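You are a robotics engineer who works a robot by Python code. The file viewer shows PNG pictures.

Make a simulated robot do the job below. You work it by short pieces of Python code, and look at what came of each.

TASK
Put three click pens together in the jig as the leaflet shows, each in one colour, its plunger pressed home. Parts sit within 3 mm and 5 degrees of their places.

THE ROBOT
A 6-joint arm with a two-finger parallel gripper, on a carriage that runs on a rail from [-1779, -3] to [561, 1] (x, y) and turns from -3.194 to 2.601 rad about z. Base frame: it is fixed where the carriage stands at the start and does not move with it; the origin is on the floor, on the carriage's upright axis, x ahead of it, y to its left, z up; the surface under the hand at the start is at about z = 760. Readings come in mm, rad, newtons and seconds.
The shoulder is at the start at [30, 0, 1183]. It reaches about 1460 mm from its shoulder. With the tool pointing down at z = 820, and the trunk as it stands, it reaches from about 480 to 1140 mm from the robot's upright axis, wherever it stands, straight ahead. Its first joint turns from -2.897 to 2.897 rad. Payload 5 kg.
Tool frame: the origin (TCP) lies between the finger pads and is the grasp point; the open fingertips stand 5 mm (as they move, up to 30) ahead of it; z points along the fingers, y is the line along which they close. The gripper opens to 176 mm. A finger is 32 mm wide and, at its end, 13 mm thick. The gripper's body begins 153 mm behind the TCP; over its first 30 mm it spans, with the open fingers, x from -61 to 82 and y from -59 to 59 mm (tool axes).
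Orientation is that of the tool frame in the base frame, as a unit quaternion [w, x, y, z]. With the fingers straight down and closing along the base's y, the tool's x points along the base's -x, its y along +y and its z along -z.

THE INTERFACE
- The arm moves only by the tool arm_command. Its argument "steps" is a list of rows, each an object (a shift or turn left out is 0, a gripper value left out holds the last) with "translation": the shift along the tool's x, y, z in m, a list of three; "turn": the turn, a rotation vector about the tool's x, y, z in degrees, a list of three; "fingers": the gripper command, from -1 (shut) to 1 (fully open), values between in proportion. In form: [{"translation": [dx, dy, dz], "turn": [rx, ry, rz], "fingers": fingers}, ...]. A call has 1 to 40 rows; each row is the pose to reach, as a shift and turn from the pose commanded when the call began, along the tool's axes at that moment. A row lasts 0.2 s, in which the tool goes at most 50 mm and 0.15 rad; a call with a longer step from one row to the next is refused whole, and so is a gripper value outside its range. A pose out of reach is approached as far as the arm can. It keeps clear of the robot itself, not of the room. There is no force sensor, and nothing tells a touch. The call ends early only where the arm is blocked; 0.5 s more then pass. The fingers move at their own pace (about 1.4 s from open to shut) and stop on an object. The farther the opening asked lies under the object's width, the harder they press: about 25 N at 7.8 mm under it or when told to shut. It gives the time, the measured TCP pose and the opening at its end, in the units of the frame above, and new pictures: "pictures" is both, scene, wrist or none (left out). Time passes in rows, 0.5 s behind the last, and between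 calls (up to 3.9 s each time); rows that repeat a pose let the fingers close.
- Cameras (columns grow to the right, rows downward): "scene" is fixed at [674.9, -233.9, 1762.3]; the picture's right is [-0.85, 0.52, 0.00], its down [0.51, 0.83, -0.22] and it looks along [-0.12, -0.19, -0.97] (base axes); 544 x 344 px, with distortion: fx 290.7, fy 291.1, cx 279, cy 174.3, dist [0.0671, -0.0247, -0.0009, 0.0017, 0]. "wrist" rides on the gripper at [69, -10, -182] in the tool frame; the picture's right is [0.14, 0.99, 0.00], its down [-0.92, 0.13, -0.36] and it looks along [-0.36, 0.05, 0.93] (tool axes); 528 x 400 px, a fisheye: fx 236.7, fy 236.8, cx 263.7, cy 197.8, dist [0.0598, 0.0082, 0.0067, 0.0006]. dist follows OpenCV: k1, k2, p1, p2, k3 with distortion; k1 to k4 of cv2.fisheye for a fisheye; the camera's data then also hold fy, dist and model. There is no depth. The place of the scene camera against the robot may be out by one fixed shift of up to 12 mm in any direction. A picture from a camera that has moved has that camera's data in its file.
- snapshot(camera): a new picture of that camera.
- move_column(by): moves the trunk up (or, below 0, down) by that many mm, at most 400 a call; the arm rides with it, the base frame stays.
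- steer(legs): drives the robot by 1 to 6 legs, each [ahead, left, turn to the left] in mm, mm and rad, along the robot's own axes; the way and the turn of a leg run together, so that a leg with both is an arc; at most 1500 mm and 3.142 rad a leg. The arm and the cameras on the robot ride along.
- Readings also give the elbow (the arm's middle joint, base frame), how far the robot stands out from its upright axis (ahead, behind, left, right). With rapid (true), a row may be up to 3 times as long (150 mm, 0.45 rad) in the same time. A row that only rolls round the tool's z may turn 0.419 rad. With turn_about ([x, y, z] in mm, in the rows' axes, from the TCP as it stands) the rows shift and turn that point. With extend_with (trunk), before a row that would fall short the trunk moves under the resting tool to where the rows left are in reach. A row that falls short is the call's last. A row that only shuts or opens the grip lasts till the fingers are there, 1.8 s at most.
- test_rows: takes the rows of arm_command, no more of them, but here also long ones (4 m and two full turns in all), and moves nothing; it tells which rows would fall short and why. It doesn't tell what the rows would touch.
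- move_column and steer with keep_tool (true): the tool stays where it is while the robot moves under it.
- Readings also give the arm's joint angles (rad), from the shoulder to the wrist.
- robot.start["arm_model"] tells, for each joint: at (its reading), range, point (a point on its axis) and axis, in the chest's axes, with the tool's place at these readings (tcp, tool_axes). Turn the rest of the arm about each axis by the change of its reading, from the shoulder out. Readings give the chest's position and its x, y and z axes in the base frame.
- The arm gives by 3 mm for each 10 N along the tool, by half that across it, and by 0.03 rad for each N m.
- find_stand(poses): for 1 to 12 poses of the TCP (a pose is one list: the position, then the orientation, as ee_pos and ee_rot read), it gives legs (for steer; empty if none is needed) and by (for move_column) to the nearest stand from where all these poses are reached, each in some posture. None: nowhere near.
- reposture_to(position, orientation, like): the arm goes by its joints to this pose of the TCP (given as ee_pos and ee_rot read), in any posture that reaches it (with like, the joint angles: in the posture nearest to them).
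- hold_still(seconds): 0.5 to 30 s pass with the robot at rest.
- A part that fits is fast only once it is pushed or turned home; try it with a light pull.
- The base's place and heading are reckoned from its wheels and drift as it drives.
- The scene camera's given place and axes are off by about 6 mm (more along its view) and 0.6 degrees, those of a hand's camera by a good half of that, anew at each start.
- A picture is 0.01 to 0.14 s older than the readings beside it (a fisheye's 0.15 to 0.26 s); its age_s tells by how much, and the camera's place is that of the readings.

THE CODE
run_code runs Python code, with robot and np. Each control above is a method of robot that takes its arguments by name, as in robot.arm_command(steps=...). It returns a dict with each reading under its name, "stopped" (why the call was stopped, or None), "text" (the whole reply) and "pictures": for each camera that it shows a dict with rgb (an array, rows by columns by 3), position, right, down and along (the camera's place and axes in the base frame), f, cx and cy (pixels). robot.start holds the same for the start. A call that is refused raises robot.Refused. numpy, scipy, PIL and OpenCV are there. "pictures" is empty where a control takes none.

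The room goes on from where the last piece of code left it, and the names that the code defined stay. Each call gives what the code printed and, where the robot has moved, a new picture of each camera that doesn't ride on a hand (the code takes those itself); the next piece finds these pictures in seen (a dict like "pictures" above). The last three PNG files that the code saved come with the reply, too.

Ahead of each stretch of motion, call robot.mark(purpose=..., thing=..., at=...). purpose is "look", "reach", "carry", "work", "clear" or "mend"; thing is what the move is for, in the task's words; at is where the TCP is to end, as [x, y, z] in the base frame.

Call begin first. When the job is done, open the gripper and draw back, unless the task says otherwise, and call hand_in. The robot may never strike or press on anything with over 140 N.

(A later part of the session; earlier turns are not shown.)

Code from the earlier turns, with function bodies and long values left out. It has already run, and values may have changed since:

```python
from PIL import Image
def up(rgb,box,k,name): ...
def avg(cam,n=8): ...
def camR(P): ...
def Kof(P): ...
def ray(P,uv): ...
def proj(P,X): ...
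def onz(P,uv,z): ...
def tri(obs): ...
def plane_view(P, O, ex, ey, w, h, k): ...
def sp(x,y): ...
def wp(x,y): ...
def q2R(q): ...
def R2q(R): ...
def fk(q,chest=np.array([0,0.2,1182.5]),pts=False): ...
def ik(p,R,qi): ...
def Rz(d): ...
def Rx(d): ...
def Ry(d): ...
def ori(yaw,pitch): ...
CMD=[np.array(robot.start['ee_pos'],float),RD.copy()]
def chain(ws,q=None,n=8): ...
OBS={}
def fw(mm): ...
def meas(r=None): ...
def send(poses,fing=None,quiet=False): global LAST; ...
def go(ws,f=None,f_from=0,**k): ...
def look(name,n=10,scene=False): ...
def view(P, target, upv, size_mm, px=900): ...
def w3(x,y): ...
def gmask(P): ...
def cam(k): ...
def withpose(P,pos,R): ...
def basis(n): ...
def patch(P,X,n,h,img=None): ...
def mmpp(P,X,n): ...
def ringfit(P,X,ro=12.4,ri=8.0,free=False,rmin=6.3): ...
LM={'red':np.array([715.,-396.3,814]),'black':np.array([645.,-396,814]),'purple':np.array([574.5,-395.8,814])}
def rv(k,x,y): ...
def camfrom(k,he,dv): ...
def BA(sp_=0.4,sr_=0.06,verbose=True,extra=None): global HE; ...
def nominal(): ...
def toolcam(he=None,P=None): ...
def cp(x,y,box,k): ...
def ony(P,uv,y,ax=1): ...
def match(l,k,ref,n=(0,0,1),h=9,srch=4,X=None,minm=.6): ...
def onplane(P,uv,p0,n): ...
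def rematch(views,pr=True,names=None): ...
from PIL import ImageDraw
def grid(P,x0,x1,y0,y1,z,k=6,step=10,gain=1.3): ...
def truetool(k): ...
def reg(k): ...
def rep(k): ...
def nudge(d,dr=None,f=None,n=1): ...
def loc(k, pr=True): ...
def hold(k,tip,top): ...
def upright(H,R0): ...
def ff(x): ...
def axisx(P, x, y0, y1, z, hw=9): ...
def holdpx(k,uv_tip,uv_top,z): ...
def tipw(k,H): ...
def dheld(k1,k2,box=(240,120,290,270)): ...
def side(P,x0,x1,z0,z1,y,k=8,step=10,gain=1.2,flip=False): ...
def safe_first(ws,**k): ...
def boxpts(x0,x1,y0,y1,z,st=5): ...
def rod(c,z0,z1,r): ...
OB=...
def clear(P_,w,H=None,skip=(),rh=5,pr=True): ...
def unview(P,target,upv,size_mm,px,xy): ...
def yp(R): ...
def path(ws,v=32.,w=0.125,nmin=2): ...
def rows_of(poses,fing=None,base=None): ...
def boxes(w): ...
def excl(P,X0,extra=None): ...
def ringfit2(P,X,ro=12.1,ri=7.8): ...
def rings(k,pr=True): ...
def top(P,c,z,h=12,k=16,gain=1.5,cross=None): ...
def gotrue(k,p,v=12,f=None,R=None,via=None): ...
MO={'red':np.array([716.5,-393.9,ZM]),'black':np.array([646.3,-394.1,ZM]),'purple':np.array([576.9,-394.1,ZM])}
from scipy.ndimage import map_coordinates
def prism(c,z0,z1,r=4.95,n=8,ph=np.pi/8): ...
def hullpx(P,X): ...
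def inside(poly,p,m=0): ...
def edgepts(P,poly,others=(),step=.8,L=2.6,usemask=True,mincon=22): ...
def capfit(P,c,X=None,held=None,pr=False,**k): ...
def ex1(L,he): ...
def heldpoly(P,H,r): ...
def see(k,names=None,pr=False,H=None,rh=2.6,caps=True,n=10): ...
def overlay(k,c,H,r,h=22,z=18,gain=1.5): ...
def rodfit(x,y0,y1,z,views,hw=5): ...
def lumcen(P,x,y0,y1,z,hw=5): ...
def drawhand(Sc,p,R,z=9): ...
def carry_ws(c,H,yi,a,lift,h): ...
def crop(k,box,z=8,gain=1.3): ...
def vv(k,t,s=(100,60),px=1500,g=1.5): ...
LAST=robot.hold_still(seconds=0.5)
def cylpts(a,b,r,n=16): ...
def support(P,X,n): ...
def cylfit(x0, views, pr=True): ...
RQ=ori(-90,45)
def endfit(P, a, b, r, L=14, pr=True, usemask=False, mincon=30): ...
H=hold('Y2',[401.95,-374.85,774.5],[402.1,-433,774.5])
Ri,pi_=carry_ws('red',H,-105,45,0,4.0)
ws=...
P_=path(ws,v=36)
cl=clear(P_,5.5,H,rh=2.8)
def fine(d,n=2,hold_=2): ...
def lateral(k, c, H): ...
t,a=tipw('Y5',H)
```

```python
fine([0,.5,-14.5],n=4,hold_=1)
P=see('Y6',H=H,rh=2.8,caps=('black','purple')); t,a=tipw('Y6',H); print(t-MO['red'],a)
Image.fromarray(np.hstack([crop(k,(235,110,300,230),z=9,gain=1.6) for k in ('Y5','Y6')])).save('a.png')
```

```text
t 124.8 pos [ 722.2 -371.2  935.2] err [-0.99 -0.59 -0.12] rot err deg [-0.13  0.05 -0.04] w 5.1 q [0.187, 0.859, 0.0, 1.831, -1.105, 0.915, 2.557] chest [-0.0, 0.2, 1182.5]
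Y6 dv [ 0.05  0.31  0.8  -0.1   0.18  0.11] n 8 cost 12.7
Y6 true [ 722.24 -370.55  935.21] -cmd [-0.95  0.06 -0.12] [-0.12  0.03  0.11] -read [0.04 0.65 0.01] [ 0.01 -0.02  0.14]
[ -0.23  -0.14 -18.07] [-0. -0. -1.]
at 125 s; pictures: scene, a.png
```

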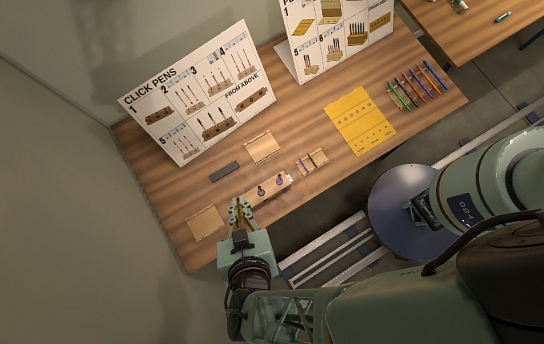

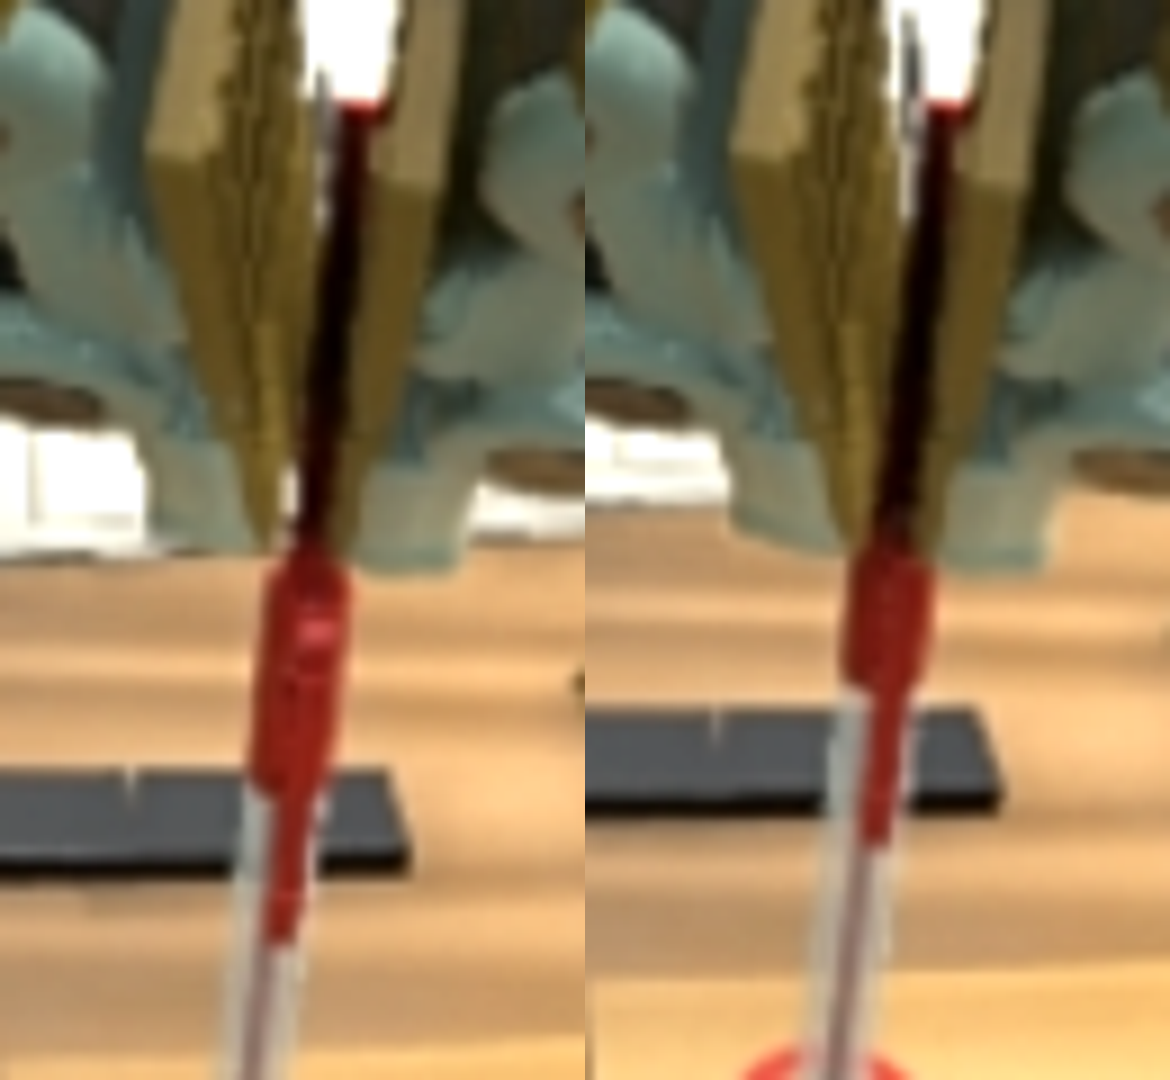

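```python
robot.mark(purpose='clear',thing='red plunger',at=[722,-350,965])
send([(CMD[0],CMD[1])]*3,[fw(18)]*3)
P=see('Y7',caps=('black','purple'))
def sidev(k,c,z0=850,z1=965,hw=16,kk=9,gain=1.4):
    P=cam(k); d=MO[c]-P['position']; d[2]=0; d/=np.linalg.norm(d); ex=np.cross(d,[0,0,1])
    im=Image.fromarray(np.clip(plane_view(P,np.r_[MO[c][:2],z1]-ex*hw,ex,[0,0,-1],2*hw,z1-z0,kk)*gain,0,255).astype(np.uint8)); dr=ImageDraw.Draw(im)
    for z in range(z0,z1+1,5):
        v=(z1-z)*kk; dr.line([hw*kk-9*kk,v,hw*kk-7*kk,v],fill=(0,255,255)); dr.line([hw*kk+9*kk,v,hw*kk+7*kk,v],fill=(0,255,255)); dr.text((0,v-5),str(z),fill=(0,0,255))
    return np.array(im)
Image.fromarray(np.hstack([sidev(k,'red') for k in ('X5','Y6','Y7')])).save('a.png')
```

```text
t 125.8 pos [ 722.  -371.2  935.2] err [-1.19 -0.59 -0.12] rot err deg [-0.11 -0.07  0.11] w 18.0 q [0.187, 0.859, 0.0, 1.833, -1.107, 0.913, 2.557] chest [-0.0, 0.2, 1182.5]
Y7 dv [ 0.12  0.13  0.84 -0.04  0.12  0.07] n 10 cost 15.8
Y7 true [ 722.18 -370.58  935.14] -cmd [-1.01  0.03 -0.18] [-0.03 -0.04  0.07] -read [ 0.18  0.62 -0.06] [ 0.08  0.03 -0.04]
at 126 s; pictures: scene, a.png
```

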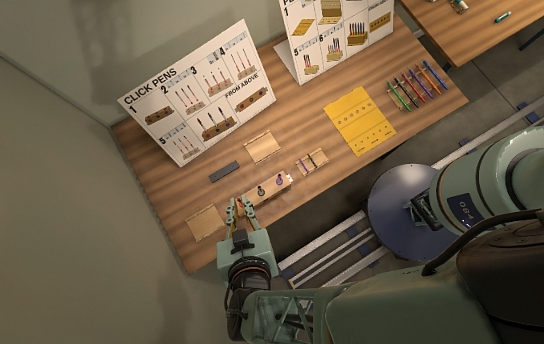

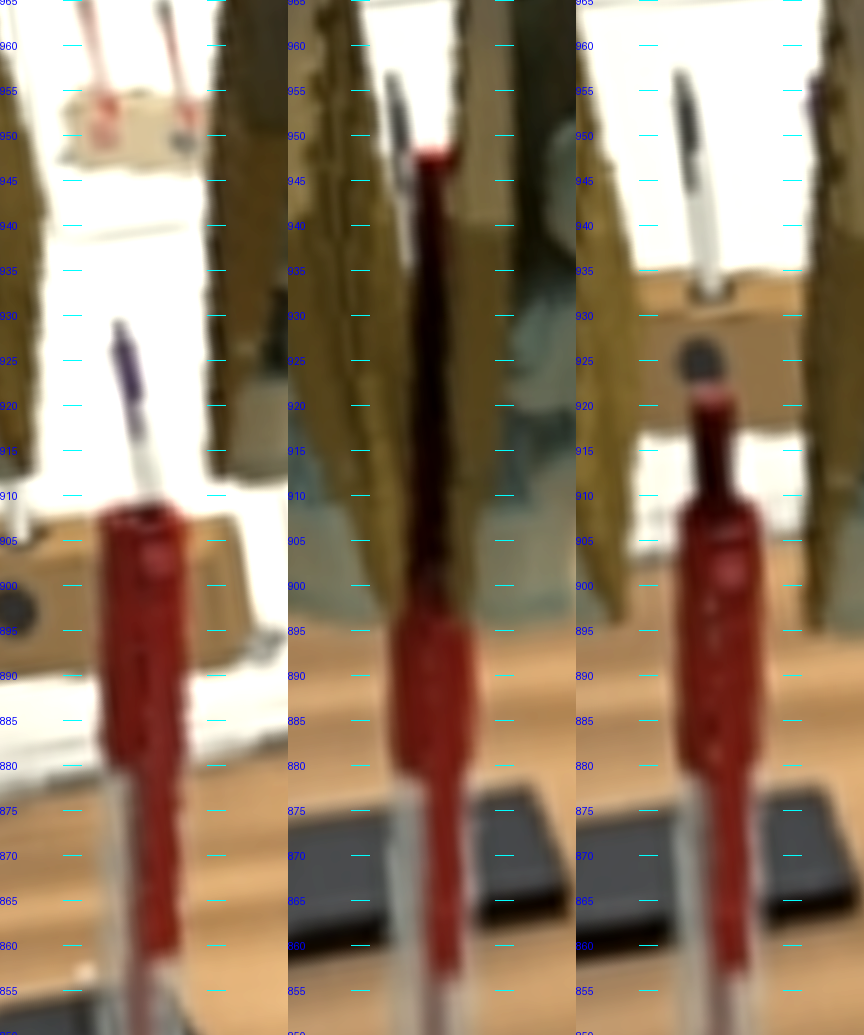

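```python
OB['red']=np.vstack([rod(LM['red'],811,908,6),rod(LM['red'],908,922,3)]); x=436.8
ws=[(CMD[0]+[1,5,30],CMD[1],14),([620,-392,985],ori(-101,-22)),([490,-418,925],ori(-94,20)),([x+3,-420,845],ori(-90,42),26),([x-.2,-419.2,818],RQ,18),([x-.2,-419.2,797.8],RQ,10)]
P_=path(ws,v=36); cl=clear(P_,18); t=robot.test_rows(steps=rows_of(P_))['text']; print(t); print([clear([w],18,pr=False).get('red') for w in P_[:6]])
if 'every row' in t and min(v[0] for k,v in cl.items() if k not in('plungers','table','red'))>8:
    robot.mark(purpose='reach',thing='black plunger',at=[437,-420,798])
    send(P_+[P_[-1]])
    P=see('Z1'); p,R=truetool('Z1'); cn=p+R@[-15.4,0,28]; print('corner',cn)
    print([lumcen(cam('Z1'),x,y,y+4,774.5,6) for y in (-415,-400,-382)])
    Image.fromarray(grid(cam('Z1'),410,495,-445,-360,774.5,9,gain=1.2)).save('b.png')
```

```text
23 rows; clearances {'table': (6.9, 22, 'box0'), 'red': (2.4, 0, 'box0'), 'black': (41.8, 4, 'box0'), 'purple': (25.5, 10, 'box0'), 'plungers': (1.0, 22, 'box0')}
every row is in reach
[(2.4, 0, 'box0'), (12.5, 0, 'box0'), (20.2, 0, 'box0'), (22.7, 0, 'box0'), (25.7, 0, 'box0'), None]
t 130.8 pos [ 436.8 -420.4  796.7] err [ 0.2 -1.2 -1.1] rot err deg [-0.1  -0.03  0.07] w 18.0 q [1.016, 1.049, 0.0, 1.784, 0.442, 1.056, 0.183] chest [-0.0, 0.2, 1182.5]
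Z1 dv [ 0.49  0.53  0.08 -0.01 -0.08  0.13] n 12 cost 24.8
Z1 true [ 437.13 -419.93  797.83] -cmd [ 0.53 -0.73  0.03] [ 0.01 -0.13  0.18] -read [0.33 0.47 1.13] [ 0.11 -0.1   0.1 ]
corner [ 437.17 -411.02  767.15]
[(np.float64(437.1), np.float64(5.5)), (np.float64(437.0), np.float64(4.9)), (np.float64(436.90000000000003), np.float64(5.9))]
at 131 s; pictures: scene, b.png
```

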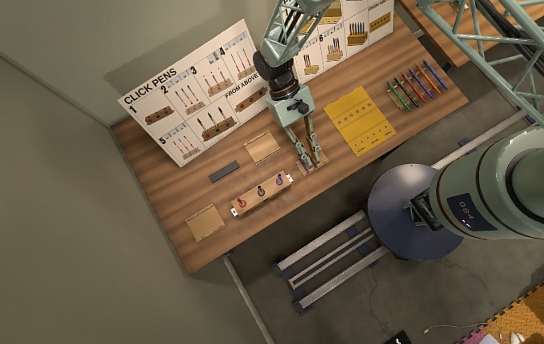

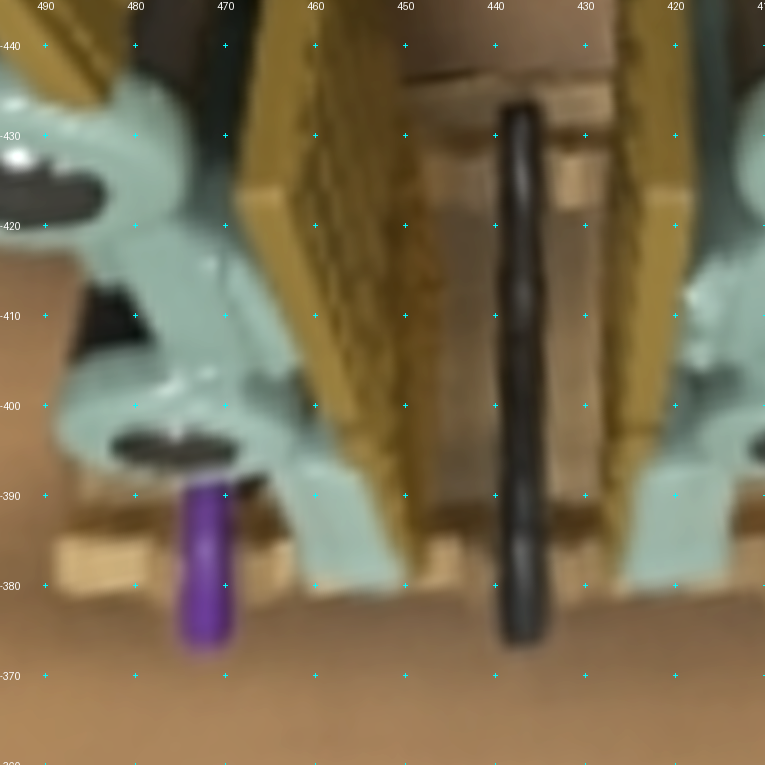

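```python
nudge([0,0,0],f=-1)
P=see('Z2'); p,R=truetool('Z2'); cn=p+R@[-15.4,0,28]; print('corner',cn)
assert 4.3<LAST['gripper_width']<6.2
uv=endfit(cam('Z2'),[cn[0],-374.85,774.5],[cn[0],-433,774.5],2.75,7); e=onz(cam('Z2'),uv,774.5)[0]; print(e)
H=hold('Z2',[cn[0]-.1,-374.85,774.5],[cn[0]+.05,-433,774.5])
Ri,pi_=carry_ws('black',H,-110,45,0,3.0); pi_=pi_+[.4,-.3,0]; print(pi_)
ws=[(CMD[0]+[0,0,35],RQ,20),([470,-420,940],ori(-94,16)),([570,-405,998],ori(-103,-22)),(pi_+[-10,-4,26],ori(-110,-43)),(pi_+[0,0,8],Ri,14),(pi_,Ri,5)]
P_=path(ws,v=36); cl=clear(P_,5.5,H,rh=2.8); t=robot.test_rows(steps=rows_of(P_))['text']; print(t)
if 'every row' in t and min(v[0] for v in cl.values())>1.5:
    robot.mark(purpose='carry',thing='black plunger',at=[654,-372,934])
    send(P_+[P_[-1]]*2)
    P=see('Z3',H=H,rh=2.8,pr=True); t,a=tipw('Z3',H); print(t-MO['black'],a); lateral('Z3','black',H); Image.fromarray(overlay('Z3','black',H,2.75,gain=1.6)).save('b.png')
```

```text
t 131.3 pos [ 436.8 -420.5  796.7] err [ 0.2 -1.3 -1.1] rot err deg [-0.1  -0.03  0.07] w 5.1 q [1.016, 1.049, 0.0, 1.784, 0.442, 1.056, 0.183] chest [-0.0, 0.2, 1182.5]
Z2 dv [ 0.22  0.13  0.05 -0.04 -0.09  0.14] n 12 cost 27.5
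Z2 true [ 436.86 -420.44  797.75] -cmd [ 0.26 -1.24 -0.05] [-0.03 -0.13  0.19] -read [0.06 0.06 1.05] [ 0.07 -0.1   0.11]
corner [ 436.9  -411.55  767.06]
end fit n 36 shift [0.13 0.33] bias 0.14 sd [0.08 0.14]
[ 437.06 -375.21  774.5 ]
tip [15.82  0.04 48.67] top [-25.32  -0.     7.58]
[ 654.59 -372.64  956.47]
21 rows; clearances {'table': (14.0, 0, 'box0'), 'red': (35.2, 20, 'box1'), 'black': (2.9, 20, 'held'), 'purple': (37.1, 13, 'held'), 'plungers': (6.4, 0, 'held')}
every row is in reach
t 136.1 pos [ 652.6 -370.9  956.2] err [-1.99  1.74 -0.27] rot err deg [-0.04  0.02  0.15] w 5.1 q [0.209, 0.792, 0.0, 1.948, -1.091, 0.913, 2.63] chest [-0.0, 0.2, 1182.5]
Z3 red [ 0.19 -0.05  0.67  0.16] 5.9 827
Z3 black [ 0.05  0.05  0.67 -0.01] 5.0 823
Z3 purple [-0.25  0.17  0.77  0.03] 5.6 780
red n 44 shift px [0.39 0.29] bias -0.03 sd [0.06 0.17] rms 0.94 -> on z [ 716.53 -394.77  907.92]
black n 24 shift px [-0.11  0.11] bias -0.04 sd [0.08 0.25] rms 0.34 -> on z [ 646.08 -394.39  907.88]
purple n 28 shift px [-0.16 -0.13] bias -0.08 sd [0.09 0.17] rms 0.45 -> on z [ 576.64 -393.75  907.89]
Z3 dv [ 0.31 -0.81 -0.1  -0.02  0.01  0.09] n 16 cost 28.9
Z3 true [ 653.34 -371.38  957.04] -cmd [-1.26  1.27  0.57] [-0.13 -0.05  0.09] -read [ 0.74 -0.48  0.84] [-0.09 -0.07 -0.06]
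[-0.78  0.85  3.61] [ 0. -0. -1.]
model lateral -1.02 depth(toward camera) 0.53 z 3.61; cap -0.02 (w 9.5) rod 0.00 (w 5.1) -> lateral -1.00
at 136 s; pictures: scene, b.png
```

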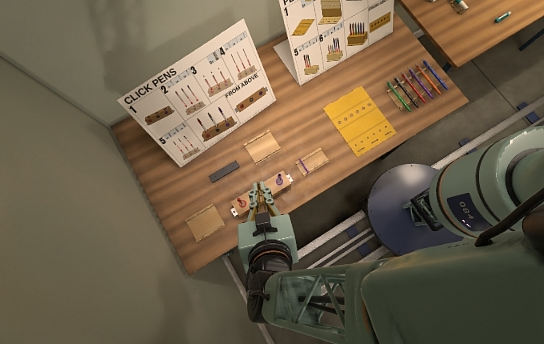

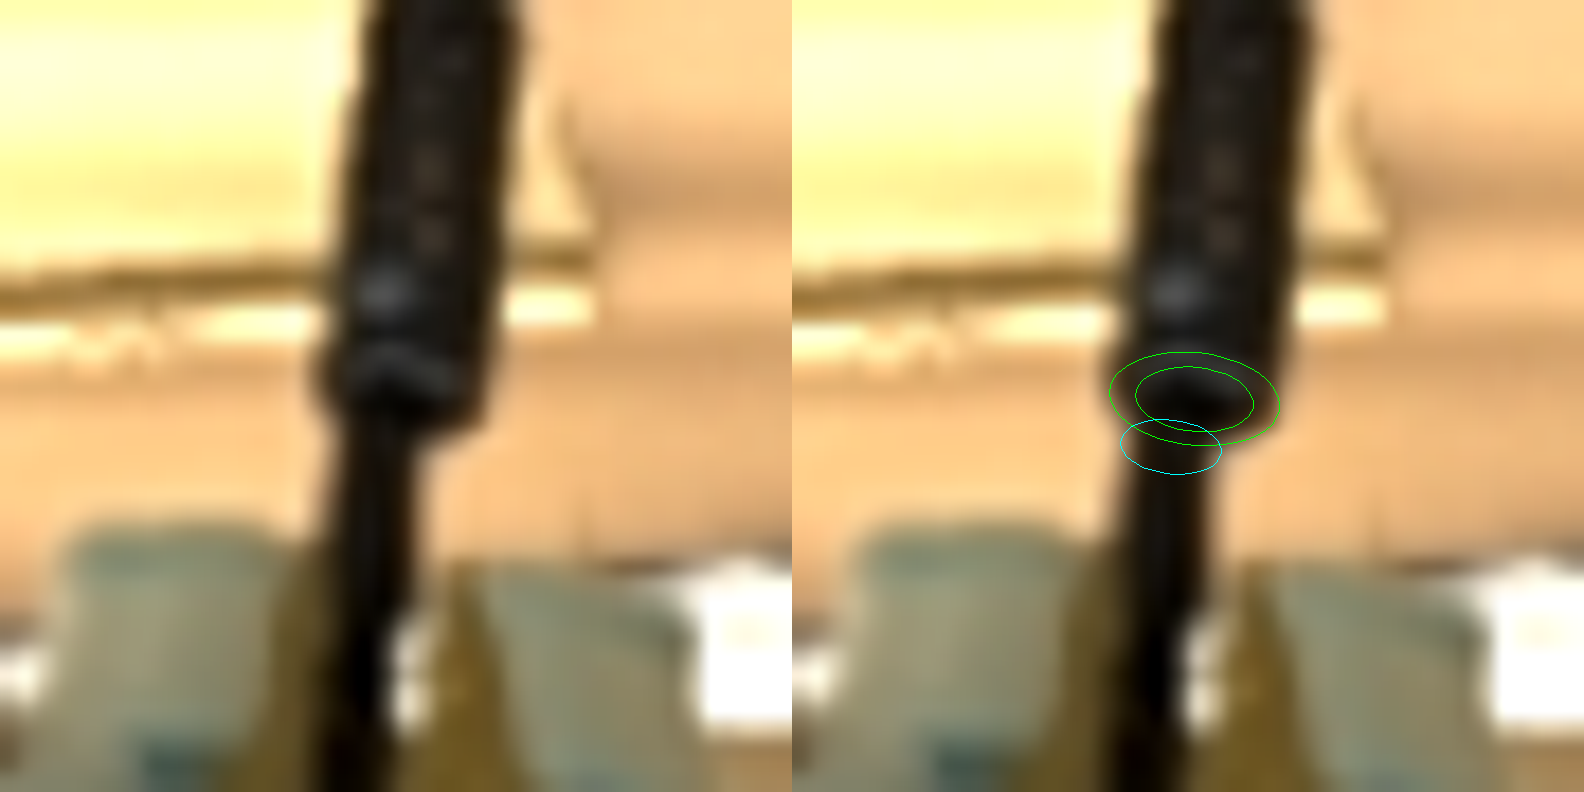

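```python
fine([.55,-.5,-2.2])
P=see('Z4',H=H,rh=2.8); t,a=tipw('Z4',H); e=t-MO['black']; print(e); lateral('Z4','black',H)
ks=['Z4']
if np.hypot(*e[:2])<.7:
    fine([-.4*e[0],-.4*e[1],-5.5],n=3,hold_=1)
    P=see('Z5',H=H,rh=2.8,caps=('red','purple')); t,a=tipw('Z5',H); print(t-MO['black']); ks.append('Z5')
Image.fromarray(np.hstack([crop(k,(235,110,300,230),z=8,gain=1.6) for k in ks])).save('a.png')
```

```text
t 136.9 pos [ 653.7 -373.   952.8] err [-1.44  0.14 -1.47] rot err deg [-0.04  0.02  0.15] w 5.1 q [0.209, 0.799, 0.0, 1.944, -1.094, 0.913, 2.634] chest [-0.0, 0.2, 1182.5]
Z4 dv [ 0.41 -0.56  0.89  0.    0.09 -0.04] n 15 cost 35.4
Z4 true [ 654.38 -372.06  953.32] -cmd [-0.76  1.09 -0.95] [-0.14  0.03  0.  ] -read [0.68 0.94 0.52] [-0.1   0.01 -0.14]
[ 0.17  0.18 -0.1 ]
model lateral 0.10 depth(toward camera) 0.23 z -0.10; cap -0.15 (w 9.5) rod 0.00 (w 5.2) -> lateral 0.25
t 137.9 pos [ 655.2 -372.3  947.3] err [ 0.13  0.91 -1.47] rot err deg [-0.04  0.02  0.15] w 5.1 q [0.211, 0.806, 0.0, 1.943, -1.098, 0.909, 2.639] chest [-0.0, 0.2, 1182.5]
Z5 dv [-0.09  0.25 -0.12 -0.02 -0.02 -0.04] n 15 cost 43.3
Z5 true [ 654.57 -373.5   948.07] -cmd [-0.51 -0.29 -0.7 ] [-0.12  0.04 -0.03] -read [-0.63 -1.2   0.77] [-0.08  0.02 -0.17]
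[ 0.33 -1.25 -5.35]
at 138 s; pictures: scene, a.png
```

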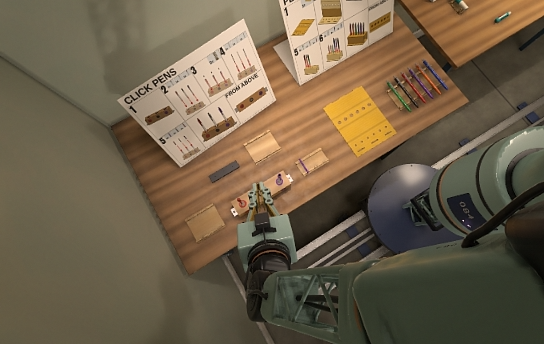

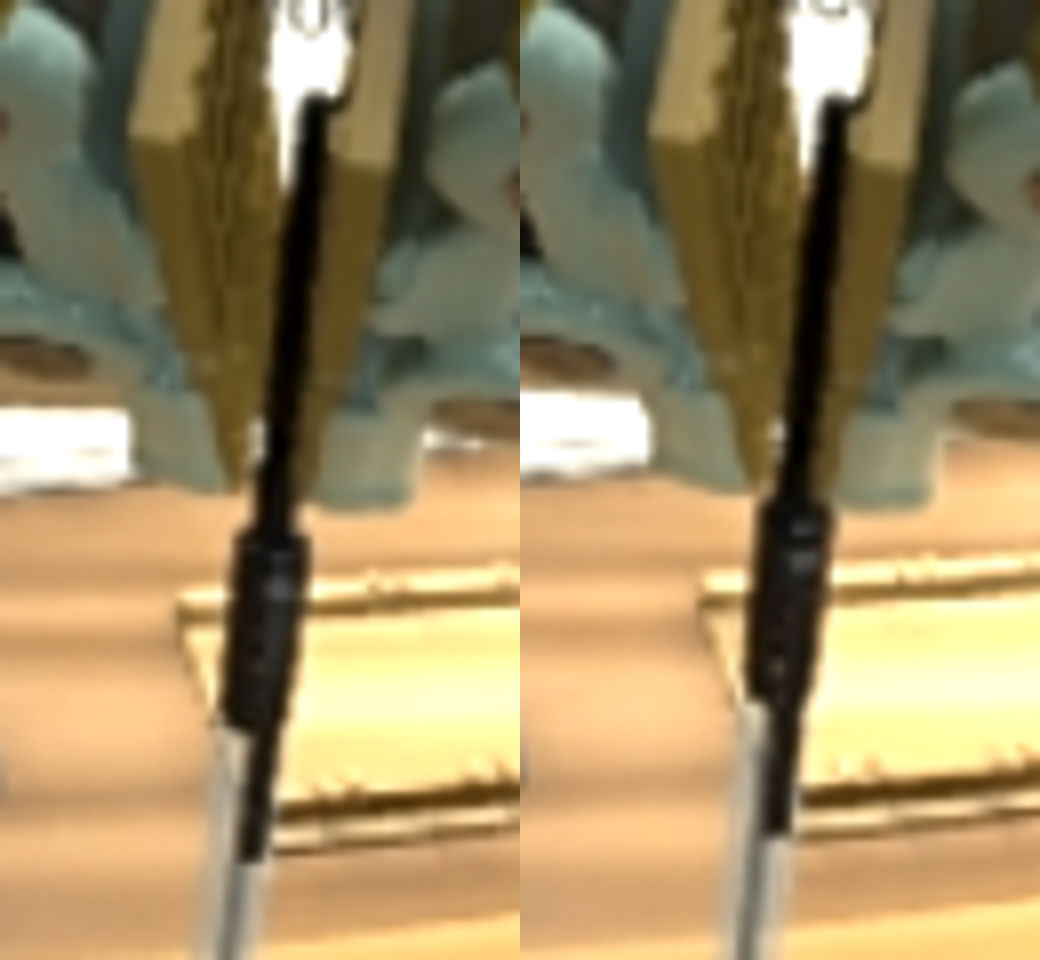

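```python
fine([0,.6,-12.5],n=4,hold_=1)
P=see('Z6',H=H,rh=2.8,caps=('purple',)); t,a=tipw('Z6',H); e=t-MO['black']; print(e); ks=['Z6']
if e[2]<-15:
    robot.mark(purpose='clear',thing='black plunger',at=[655,-366,965])
    send([(CMD[0],CMD[1])]*3,[fw(18)]*3); P=see('Z7',caps=('purple',)); ks.append('Z7')
Image.fromarray(np.hstack([sidev(k,'black') for k in ks]+[sidev(ks[-1],'red')])).save('a.png')
```

```text
t 139.1 pos [ 653.6 -373.1  936.1] err [-1.47 -0.49 -0.17] rot err deg [-0.04  0.02  0.15] w 5.1 q [0.211, 0.822, 0.0, 1.944, -1.11, 0.902, 2.66] chest [-0.1, 0.2, 1182.5]
Z6 dv [ 0.59 -0.02  0.58  0.03  0.14 -0.03] n 13 cost 20.3
Z6 true [ 654.23 -372.37  936.73] -cmd [-0.84  0.24  0.46] [-0.1   0.04 -0.  ] -read [0.63 0.73 0.63] [-0.06  0.02 -0.15]
[  0.    -0.11 -16.7 ]
t 140.4 pos [ 653.8 -373.1  935.8] err [-1.27 -0.49 -0.47] rot err deg [-0.08 -0.    0.06] w 18.2 q [0.211, 0.822, 0.0, 1.944, -1.11, 0.901, 2.66] chest [-0.0, 0.2, 1182.5]
Z7 dv [ 0.75 -0.1   0.41  0.06  0.13 -0.02] n 14 cost 21.6
Z7 true [ 654.48 -372.42  936.44] -cmd [-0.59  0.19  0.17] [-0.07  0.03  0.03] -read [0.68 0.68 0.64] [ 0.01  0.04 -0.04]
at 140 s; pictures: scene, a.png
```

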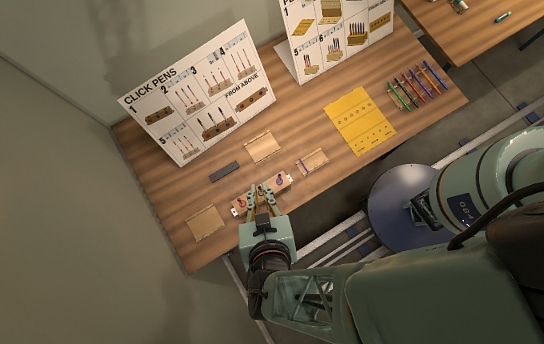

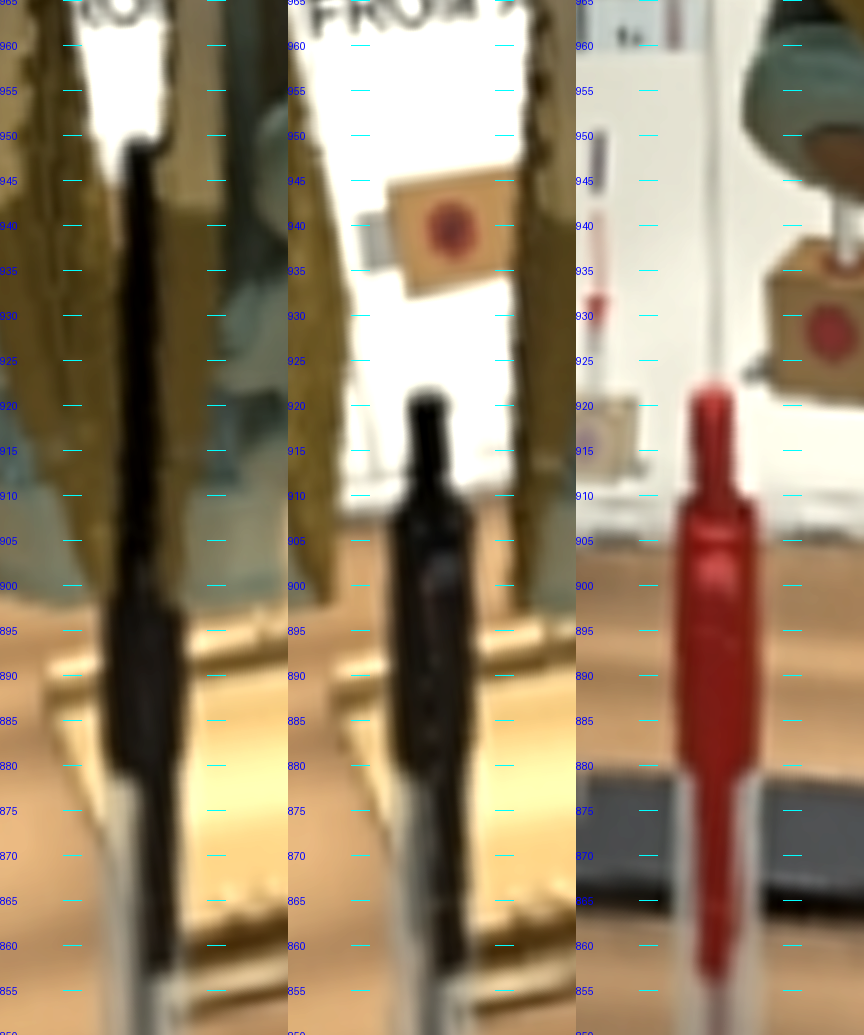

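```python
OB['black']=np.vstack([rod(LM['black'],811,908,6),rod(LM['black'],908,922,3)]); x=471.9
ws=[(CMD[0]+[1,5,30],CMD[1],14),([575,-392,990],ori(-104,-20)),([495,-418,925],ori(-94,20)),([x+2,-420,845],ori(-90,42),26),([x-.4,-418.8,818],RQ,18),([x-.4,-418.8,797.8],RQ,10)]
P_=path(ws,v=36); cl=clear(P_,18); t=robot.test_rows(steps=rows_of(P_))['text']; print(t); print([clear([w],18,pr=False).get('black') for w in P_[:6]])
if 'every row' in t and min(v[0] for k,v in cl.items() if k not in('plungers','table','black'))>8:
    robot.mark(purpose='reach',thing='purple plunger',at=[472,-420,798])
    send(P_+[P_[-1]])
    P=see('Q1'); p,R=truetool('Q1'); cn=p+R@[-15.4,0,28]; print('corner',cn)
    print([lumcen(cam('Q1'),x,y,y+4,774.5,6) for y in (-415,-400,-382)])
    Image.fromarray(grid(cam('Q1'),440,505,-445,-360,774.5,9,gain=1.2)).save('b.png')
```

```text
22 rows; clearances {'jig': (35.5, 18, 'box1'), 'table': (6.8, 21, 'box0'), 'red': (25.5, 0, 'box1'), 'black': (2.1, 0, 'box0'), 'purple': (35.7, 10, 'box0'), 'plungers': (0.8, 21, 'box0')}
every row is in reach
[(2.1, 0, 'box0'), (12.3, 0, 'box0'), (20.3, 0, 'box0'), (23.9, 0, 'box0'), (27.3, 0, 'box0'), (38.7, 0, 'box0')]
t 145.1 pos [ 470.5 -418.3  797.7] err [-1.   0.5 -0.1] rot err deg [ 0.23  0.12 -0.3 ] w 18.2 q [0.979, 1.061, 0.0, 1.74, 0.464, 1.084, 0.216] chest [-0.1, 0.2, 1182.5]
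Q1 dv [ 0.7   0.84  0.94  0.08 -0.06  0.13] n 12 cost 40.9
Q1 true [ 470.51 -417.96  798.53] -cmd [-0.99  0.84  0.73] [ 0.27  0.09 -0.05] -read [0.01 0.34 0.83] [ 0.04 -0.04  0.25]
corner [ 470.47 -408.91  767.88]
[(np.float64(471.95), np.float64(5.6)), (np.float64(471.84999999999997), np.float64(5.2)), (np.float64(471.75), np.float64(6.0))]
at 145 s; pictures: scene, b.png
```

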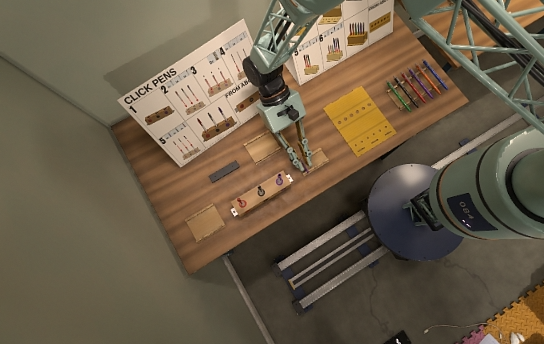

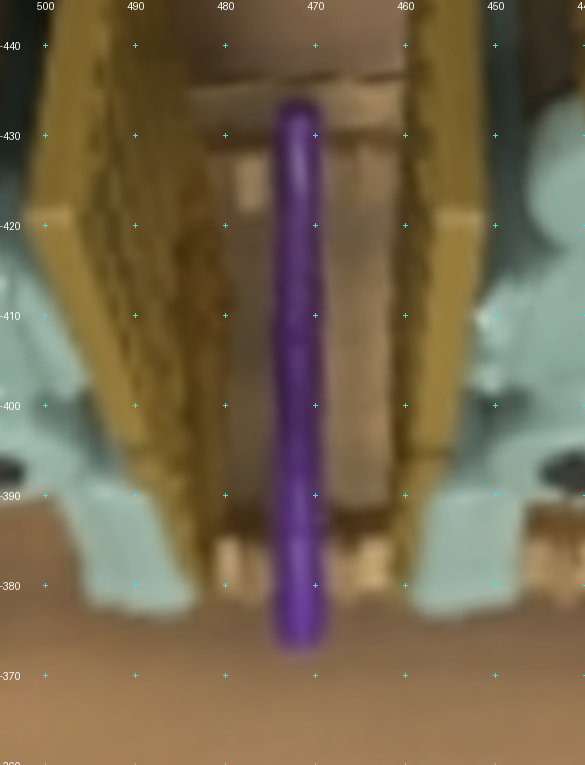

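```python
send([(CMD[0]+[1.2,-1.6,-.3],CMD[1])]*3,[None,None,-1])
P=see('Q2'); p,R=truetool('Q2'); cn=p+R@[-15.4,0,28]; print('corner',cn)
assert 4.3<LAST['gripper_width']<6.2
uv=endfit(cam('Q2'),[cn[0],-374.85,774.5],[cn[0],-433,774.5],2.75,7); e=onz(cam('Q2'),uv,774.5)[0]; print(e)
assert abs(cn[0]-471.85)<1.2 and abs(e[1]+374.9)<1.2
H=hold('Q2',[cn[0]-.1,-374.85,774.5],[cn[0]+.05,-433,774.5])
Ri,pi_=carry_ws('purple',H,-115,45,0,3.3); pi_=pi_+[.8,-.8,0]; print(pi_)
ws=[(CMD[0]+[0,0,35],RQ,20),([482,-420,935],ori(-95,18)),([530,-405,995],ori(-106,-22)),(pi_+[-8,-4,26],ori(-115,-43)),(pi_+[0,0,8],Ri,14),(pi_,Ri,5)]
P_=path(ws,v=36); cl=clear(P_,5.5,H,rh=2.8); t=robot.test_rows(steps=rows_of(P_))['text']; print(t)
if 'every row' in t and min(v[0] for v in cl.values())>1.5:
    robot.mark(purpose='carry',thing='purple plunger',at=[587,-373,935])
    send(P_+[P_[-1]]*2)
    P=see('Q3',H=H,rh=2.8,caps=('purple',),pr=True); t,a=tipw('Q3',H); print(t-MO['purple'],a); lateral('Q3','purple',H); Image.fromarray(overlay('Q3','purple',H,2.75,gain=1.6)).save('b.png')
```

```text
t 146.1 pos [ 471.4 -419.2  797.2] err [-1.3  1.2 -0.3] rot err deg [ 0.    0.14 -0.12] w 4.9 q [0.977, 1.061, 0.0, 1.737, 0.464, 1.084, 0.22] chest [-0.0, 0.2, 1182.5]
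Q2 dv [ 1.03  0.19  0.01 -0.09 -0.19  0.14] n 12 cost 34.9
Q2 true [ 471.92 -420.2   798.04] -cmd [-0.78  0.2   0.54] [ 0.01  0.08 -0.1 ] -read [ 0.52 -1.    0.84] [ 0.01 -0.05  0.01]
corner [ 471.89 -411.28  767.35]
end fit n 36 shift [0.17 0.29] bias 0.27 sd [0.09 0.15]
[ 472.09 -375.16  774.5 ]
tip [15.41 -0.18 48.72] top [-25.7    0.08   7.59]
[ 587.43 -373.49  956.54]
22 rows; clearances {'jig': (40.6, 1, 'box1'), 'table': (13.7, 0, 'box0'), 'black': (31.3, 21, 'box1'), 'purple': (2.9, 21, 'held'), 'plungers': (5.2, 0, 'held')}
every row is in reach
t 151.1 pos [ 587.  -373.9  957.9] err [-0.43 -0.41  1.36] rot err deg [ 0.13 -0.13  0.03] w 4.9 q [0.239, 0.757, 0.0, 2.056, -1.098, 0.89, 2.73] chest [-0.0, 0.2, 1182.5]
Q3 red [ 0.15 -0.01  0.59  0.07] 6.0 825
Q3 black [ 0.1  -0.07  0.62  0.1 ] 5.8 816
Q3 purple [-0.05  0.21  0.86  0.03] 6.4 832
purple n 24 shift px [-0.03 -0.21] bias -0.26 sd [0.08 0.26] rms 0.52 -> on z [ 576.79 -393.67  907.89]
Q3 dv [-0.51 -1.4   0.03 -0.11  0.1  -0.05] n 11 cost 17.9
Q3 true [ 586.74 -372.86  957.21] -cmd [-0.69  0.63  0.67] [ 0.12 -0.16  0.04] -read [-0.26  1.04 -0.69] [-0.01 -0.03  0.01]
[ 0.25 -0.08  3.89] [ 0.  0. -1.]
model lateral 0.29 depth(toward camera) 0.03 z 3.89; cap -0.17 (w 9.5) rod 0.18 (w 5.1) -> lateral 0.64
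at 151 s; pictures: scene, b.png
```

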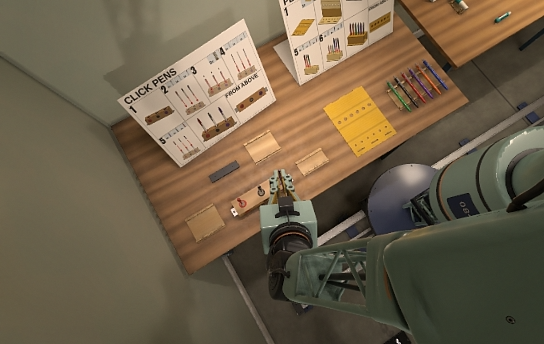

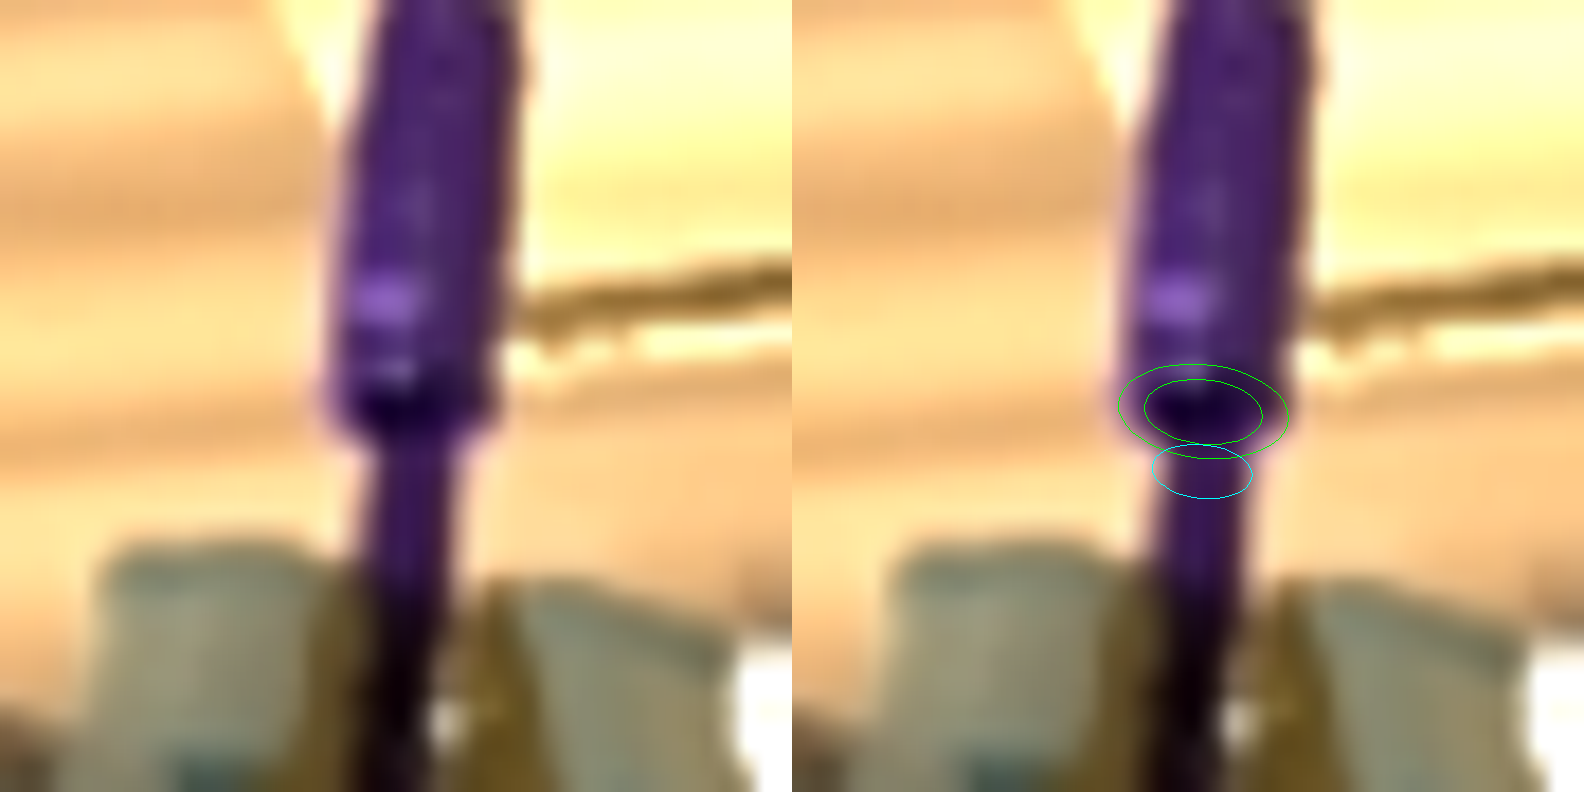

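```python
H=(H[0]+[0,.2,0],H[1])
fine([-.7,.6,-2.7])
P=see('Q4',H=H,rh=2.8,caps=('purple',)); t,a=tipw('Q4',H); e=t-MO['purple']; print(e); lateral('Q4','purple',H)
ks=['Q4']
if np.hypot(*e[:2])<.7:
    fine([-.4*e[0],-.4*e[1]+.3,-5.5],n=3,hold_=1)
    P=see('Q5',H=H,rh=2.8,caps=False); t,a=tipw('Q5',H); print(t-MO['purple']); ks.append('Q5')
Image.fromarray(np.hstack([crop(k,(235,110,300,230),z=8,gain=1.6) for k in ks])).save('a.png')
```

```text
t 151.9 pos [ 585.9 -373.9  955.4] err [-0.83 -1.01  1.56] rot err deg [ 0.13 -0.13  0.03] w 4.9 q [0.239, 0.761, 0.0, 2.056, -1.101, 0.888, 2.733] chest [-0.0, 0.2, 1182.5]
Q4 dv [-0.   -0.32  0.09  0.03 -0.03  0.  ] n 11 cost 11.2
Q4 true [ 587.07 -373.15  954.71] -cmd [ 0.34 -0.26  0.87] [ 0.09 -0.2   0.07] -read [ 1.17  0.75 -0.69] [-0.04 -0.07  0.03]
[ 0.81 -0.49  1.4 ]
model lateral 0.95 depth(toward camera) -0.10 z 1.40; cap -0.18 (w 9.6) rod -0.03 (w 5.1) -> lateral 1.10
at 152 s; pictures: scene, a.png
```

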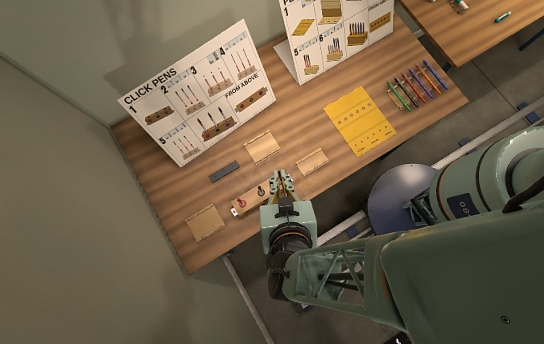

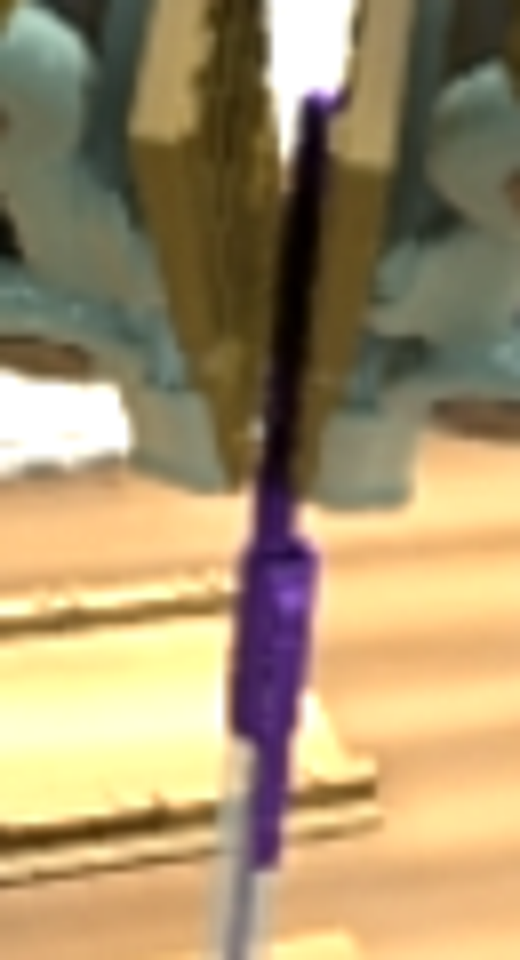

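```python
fine([-.9,.5,-.4],n=1)
P=see('Q5',H=H,rh=2.8,caps=('purple',)); t,a=tipw('Q5',H); e=t-MO['purple']; print(e); lateral('Q5','purple',H)
ks=['Q5']
if np.hypot(*e[:2])<.75:
    fine([-.4*e[0],-.4*e[1]+.2,-5.5],n=3,hold_=1)
    P=see('Q6',H=H,rh=2.8,caps=False); t,a=tipw('Q6',H); print(t-MO['purple']); ks.append('Q6')
Image.fromarray(np.hstack([crop(k,(235,110,300,230),z=8,gain=1.6) for k in ks])).save('a.png')
```

```text
t 152.6 pos [ 586.3 -372.8  953.9] err [ 0.47 -0.41  0.46] rot err deg [ 0.13 -0.13  0.03] w 4.9 q [0.237, 0.761, 0.0, 2.056, -1.1, 0.888, 2.737] chest [-0.0, 0.2, 1182.5]
Q5 dv [ 0.07 -0.07 -0.38  0.01  0.   -0.03] n 11 cost 11.1
Q5 true [ 586.73 -371.83  953.93] -cmd [0.9  0.55 0.49] [ 0.14 -0.17  0.08] -read [0.43 0.97 0.03] [ 0.01 -0.04  0.04]
[0.45 0.87 0.61]
model lateral 0.04 depth(toward camera) 0.98 z 0.61; cap -0.30 (w 9.5) rod -0.05 (w 5.2) -> lateral 0.29
at 153 s; pictures: scene, a.png
```

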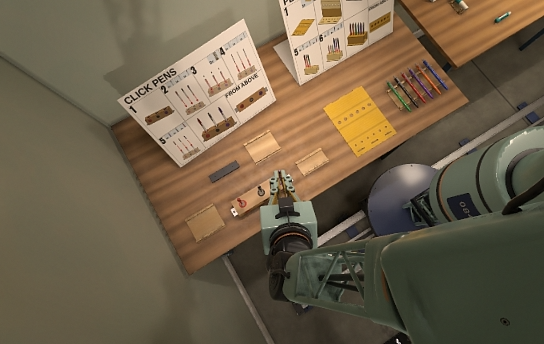

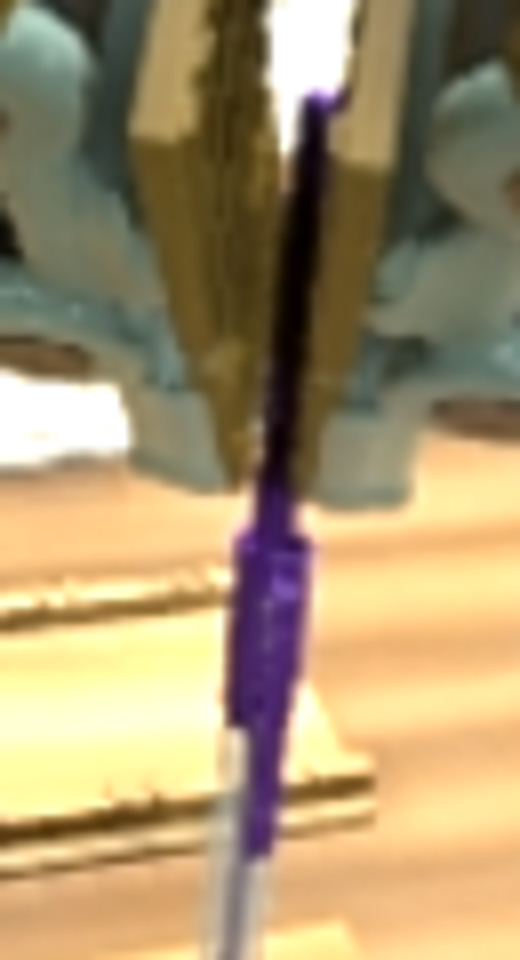

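```python
c0=CMD[0].copy(); d=np.array([-.4,-.5,0])
send([(c0+d+[0,0,z],CMD[1]) for z in (-.5,-2,-3.6,-5.2,-5.2)])
P=see('Q6',H=H,rh=2.8,caps=False); t,a=tipw('Q6',H); print(t-MO['purple'])
Image.fromarray(np.hstack([crop(k,(235,110,300,230),z=8,gain=1.6) for k in ('Q5','Q6')])).save('a.png')
```

```text
t 153.7 pos [ 585.1 -371.9  953.2] err [-0.33  0.99  4.96] rot err deg [-0.44 -0.02  0.22] w 4.9 q [0.236, 0.766, 0.0, 2.059, -1.11, 0.894, 2.751] chest [-0.3, 0.4, 1182.6]
Q6 dv [ 0.67  0.93 -0.01  0.03 -0.   -0.06] n 11 cost 16.1
Q6 true [ 585.   -372.28  953.24] -cmd [-0.43  0.61  5.  ] [-0.39 -0.09  0.07] -read [-0.1  -0.38  0.04] [ 0.05 -0.07 -0.16]
[-1.35 -0.    0.13]
at 154 s; pictures: scene, a.png
```

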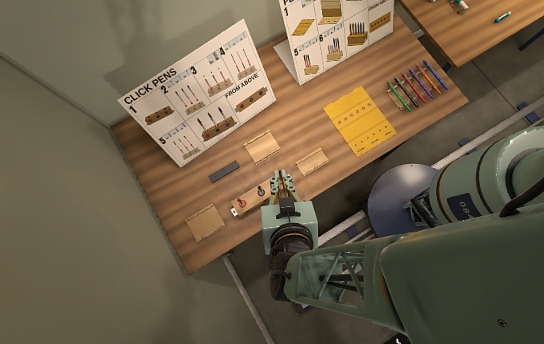

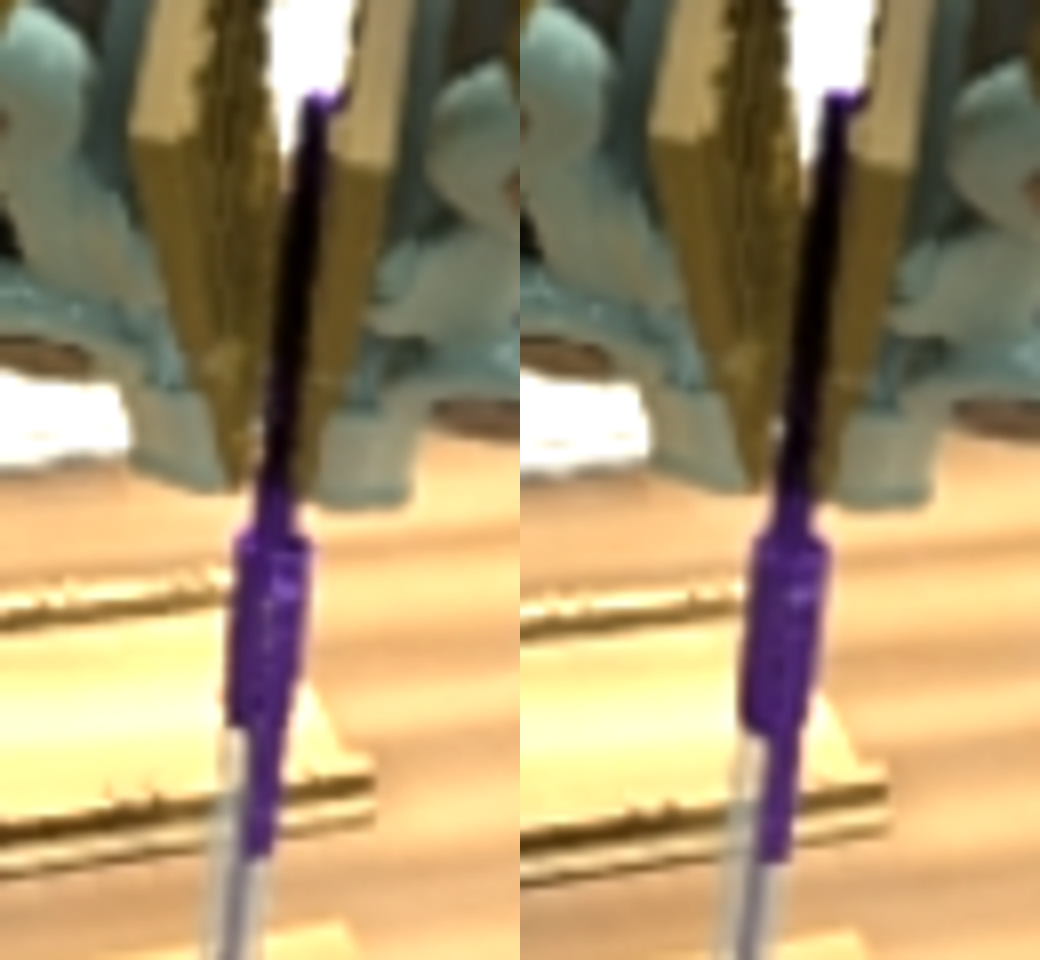

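```python
lateral('Q6','purple',H)
for k in ('Q3','Q4','Q5','Q6'):
    print(k,end=' '); capfit(cam(k),'purple',held=heldpoly(OBS[k],H,2.8),pr=True)
Image.fromarray(np.vstack([overlay(k,'purple',H,2.75,gain=1.9,h=14,z=24) for k in ('Q5','Q6')])).save('b.png')
Image.fromarray(np.hstack([sidev(k,'purple',z0=810,z1=925,kk=10,gain=1.5) for k in ('Q3','Q5','Q6')])).save('a.png')
```

```text
model lateral -1.22 depth(toward camera) -0.57 z 0.13; cap -0.98 (w 9.6) rod 0.20 (w 5.1) -> lateral -0.05
Q3 purple n 24 shift px [-0.05 -0.19] bias -0.26 sd [0.08 0.26] rms 0.52 -> on z [ 576.76 -393.7   907.89]
Q4 purple n 21 shift px [-0.2  -0.52] bias -0.12 sd [0.08 0.32] rms 0.31 -> on z [ 576.81 -393.1   907.89]
Q5 purple n 19 shift px [-0.18  0.08] bias -0.27 sd [0.12 0.47] rms 0.51 -> on z [ 576.48 -394.13  907.89]
Q6 purple n 20 shift px [-1.26 -0.16] bias -0.12 sd [0.11 0.34] rms 0.27 -> on z [ 575.57 -393.5   907.89]
at 154 s; pictures: b.png, a.png
```

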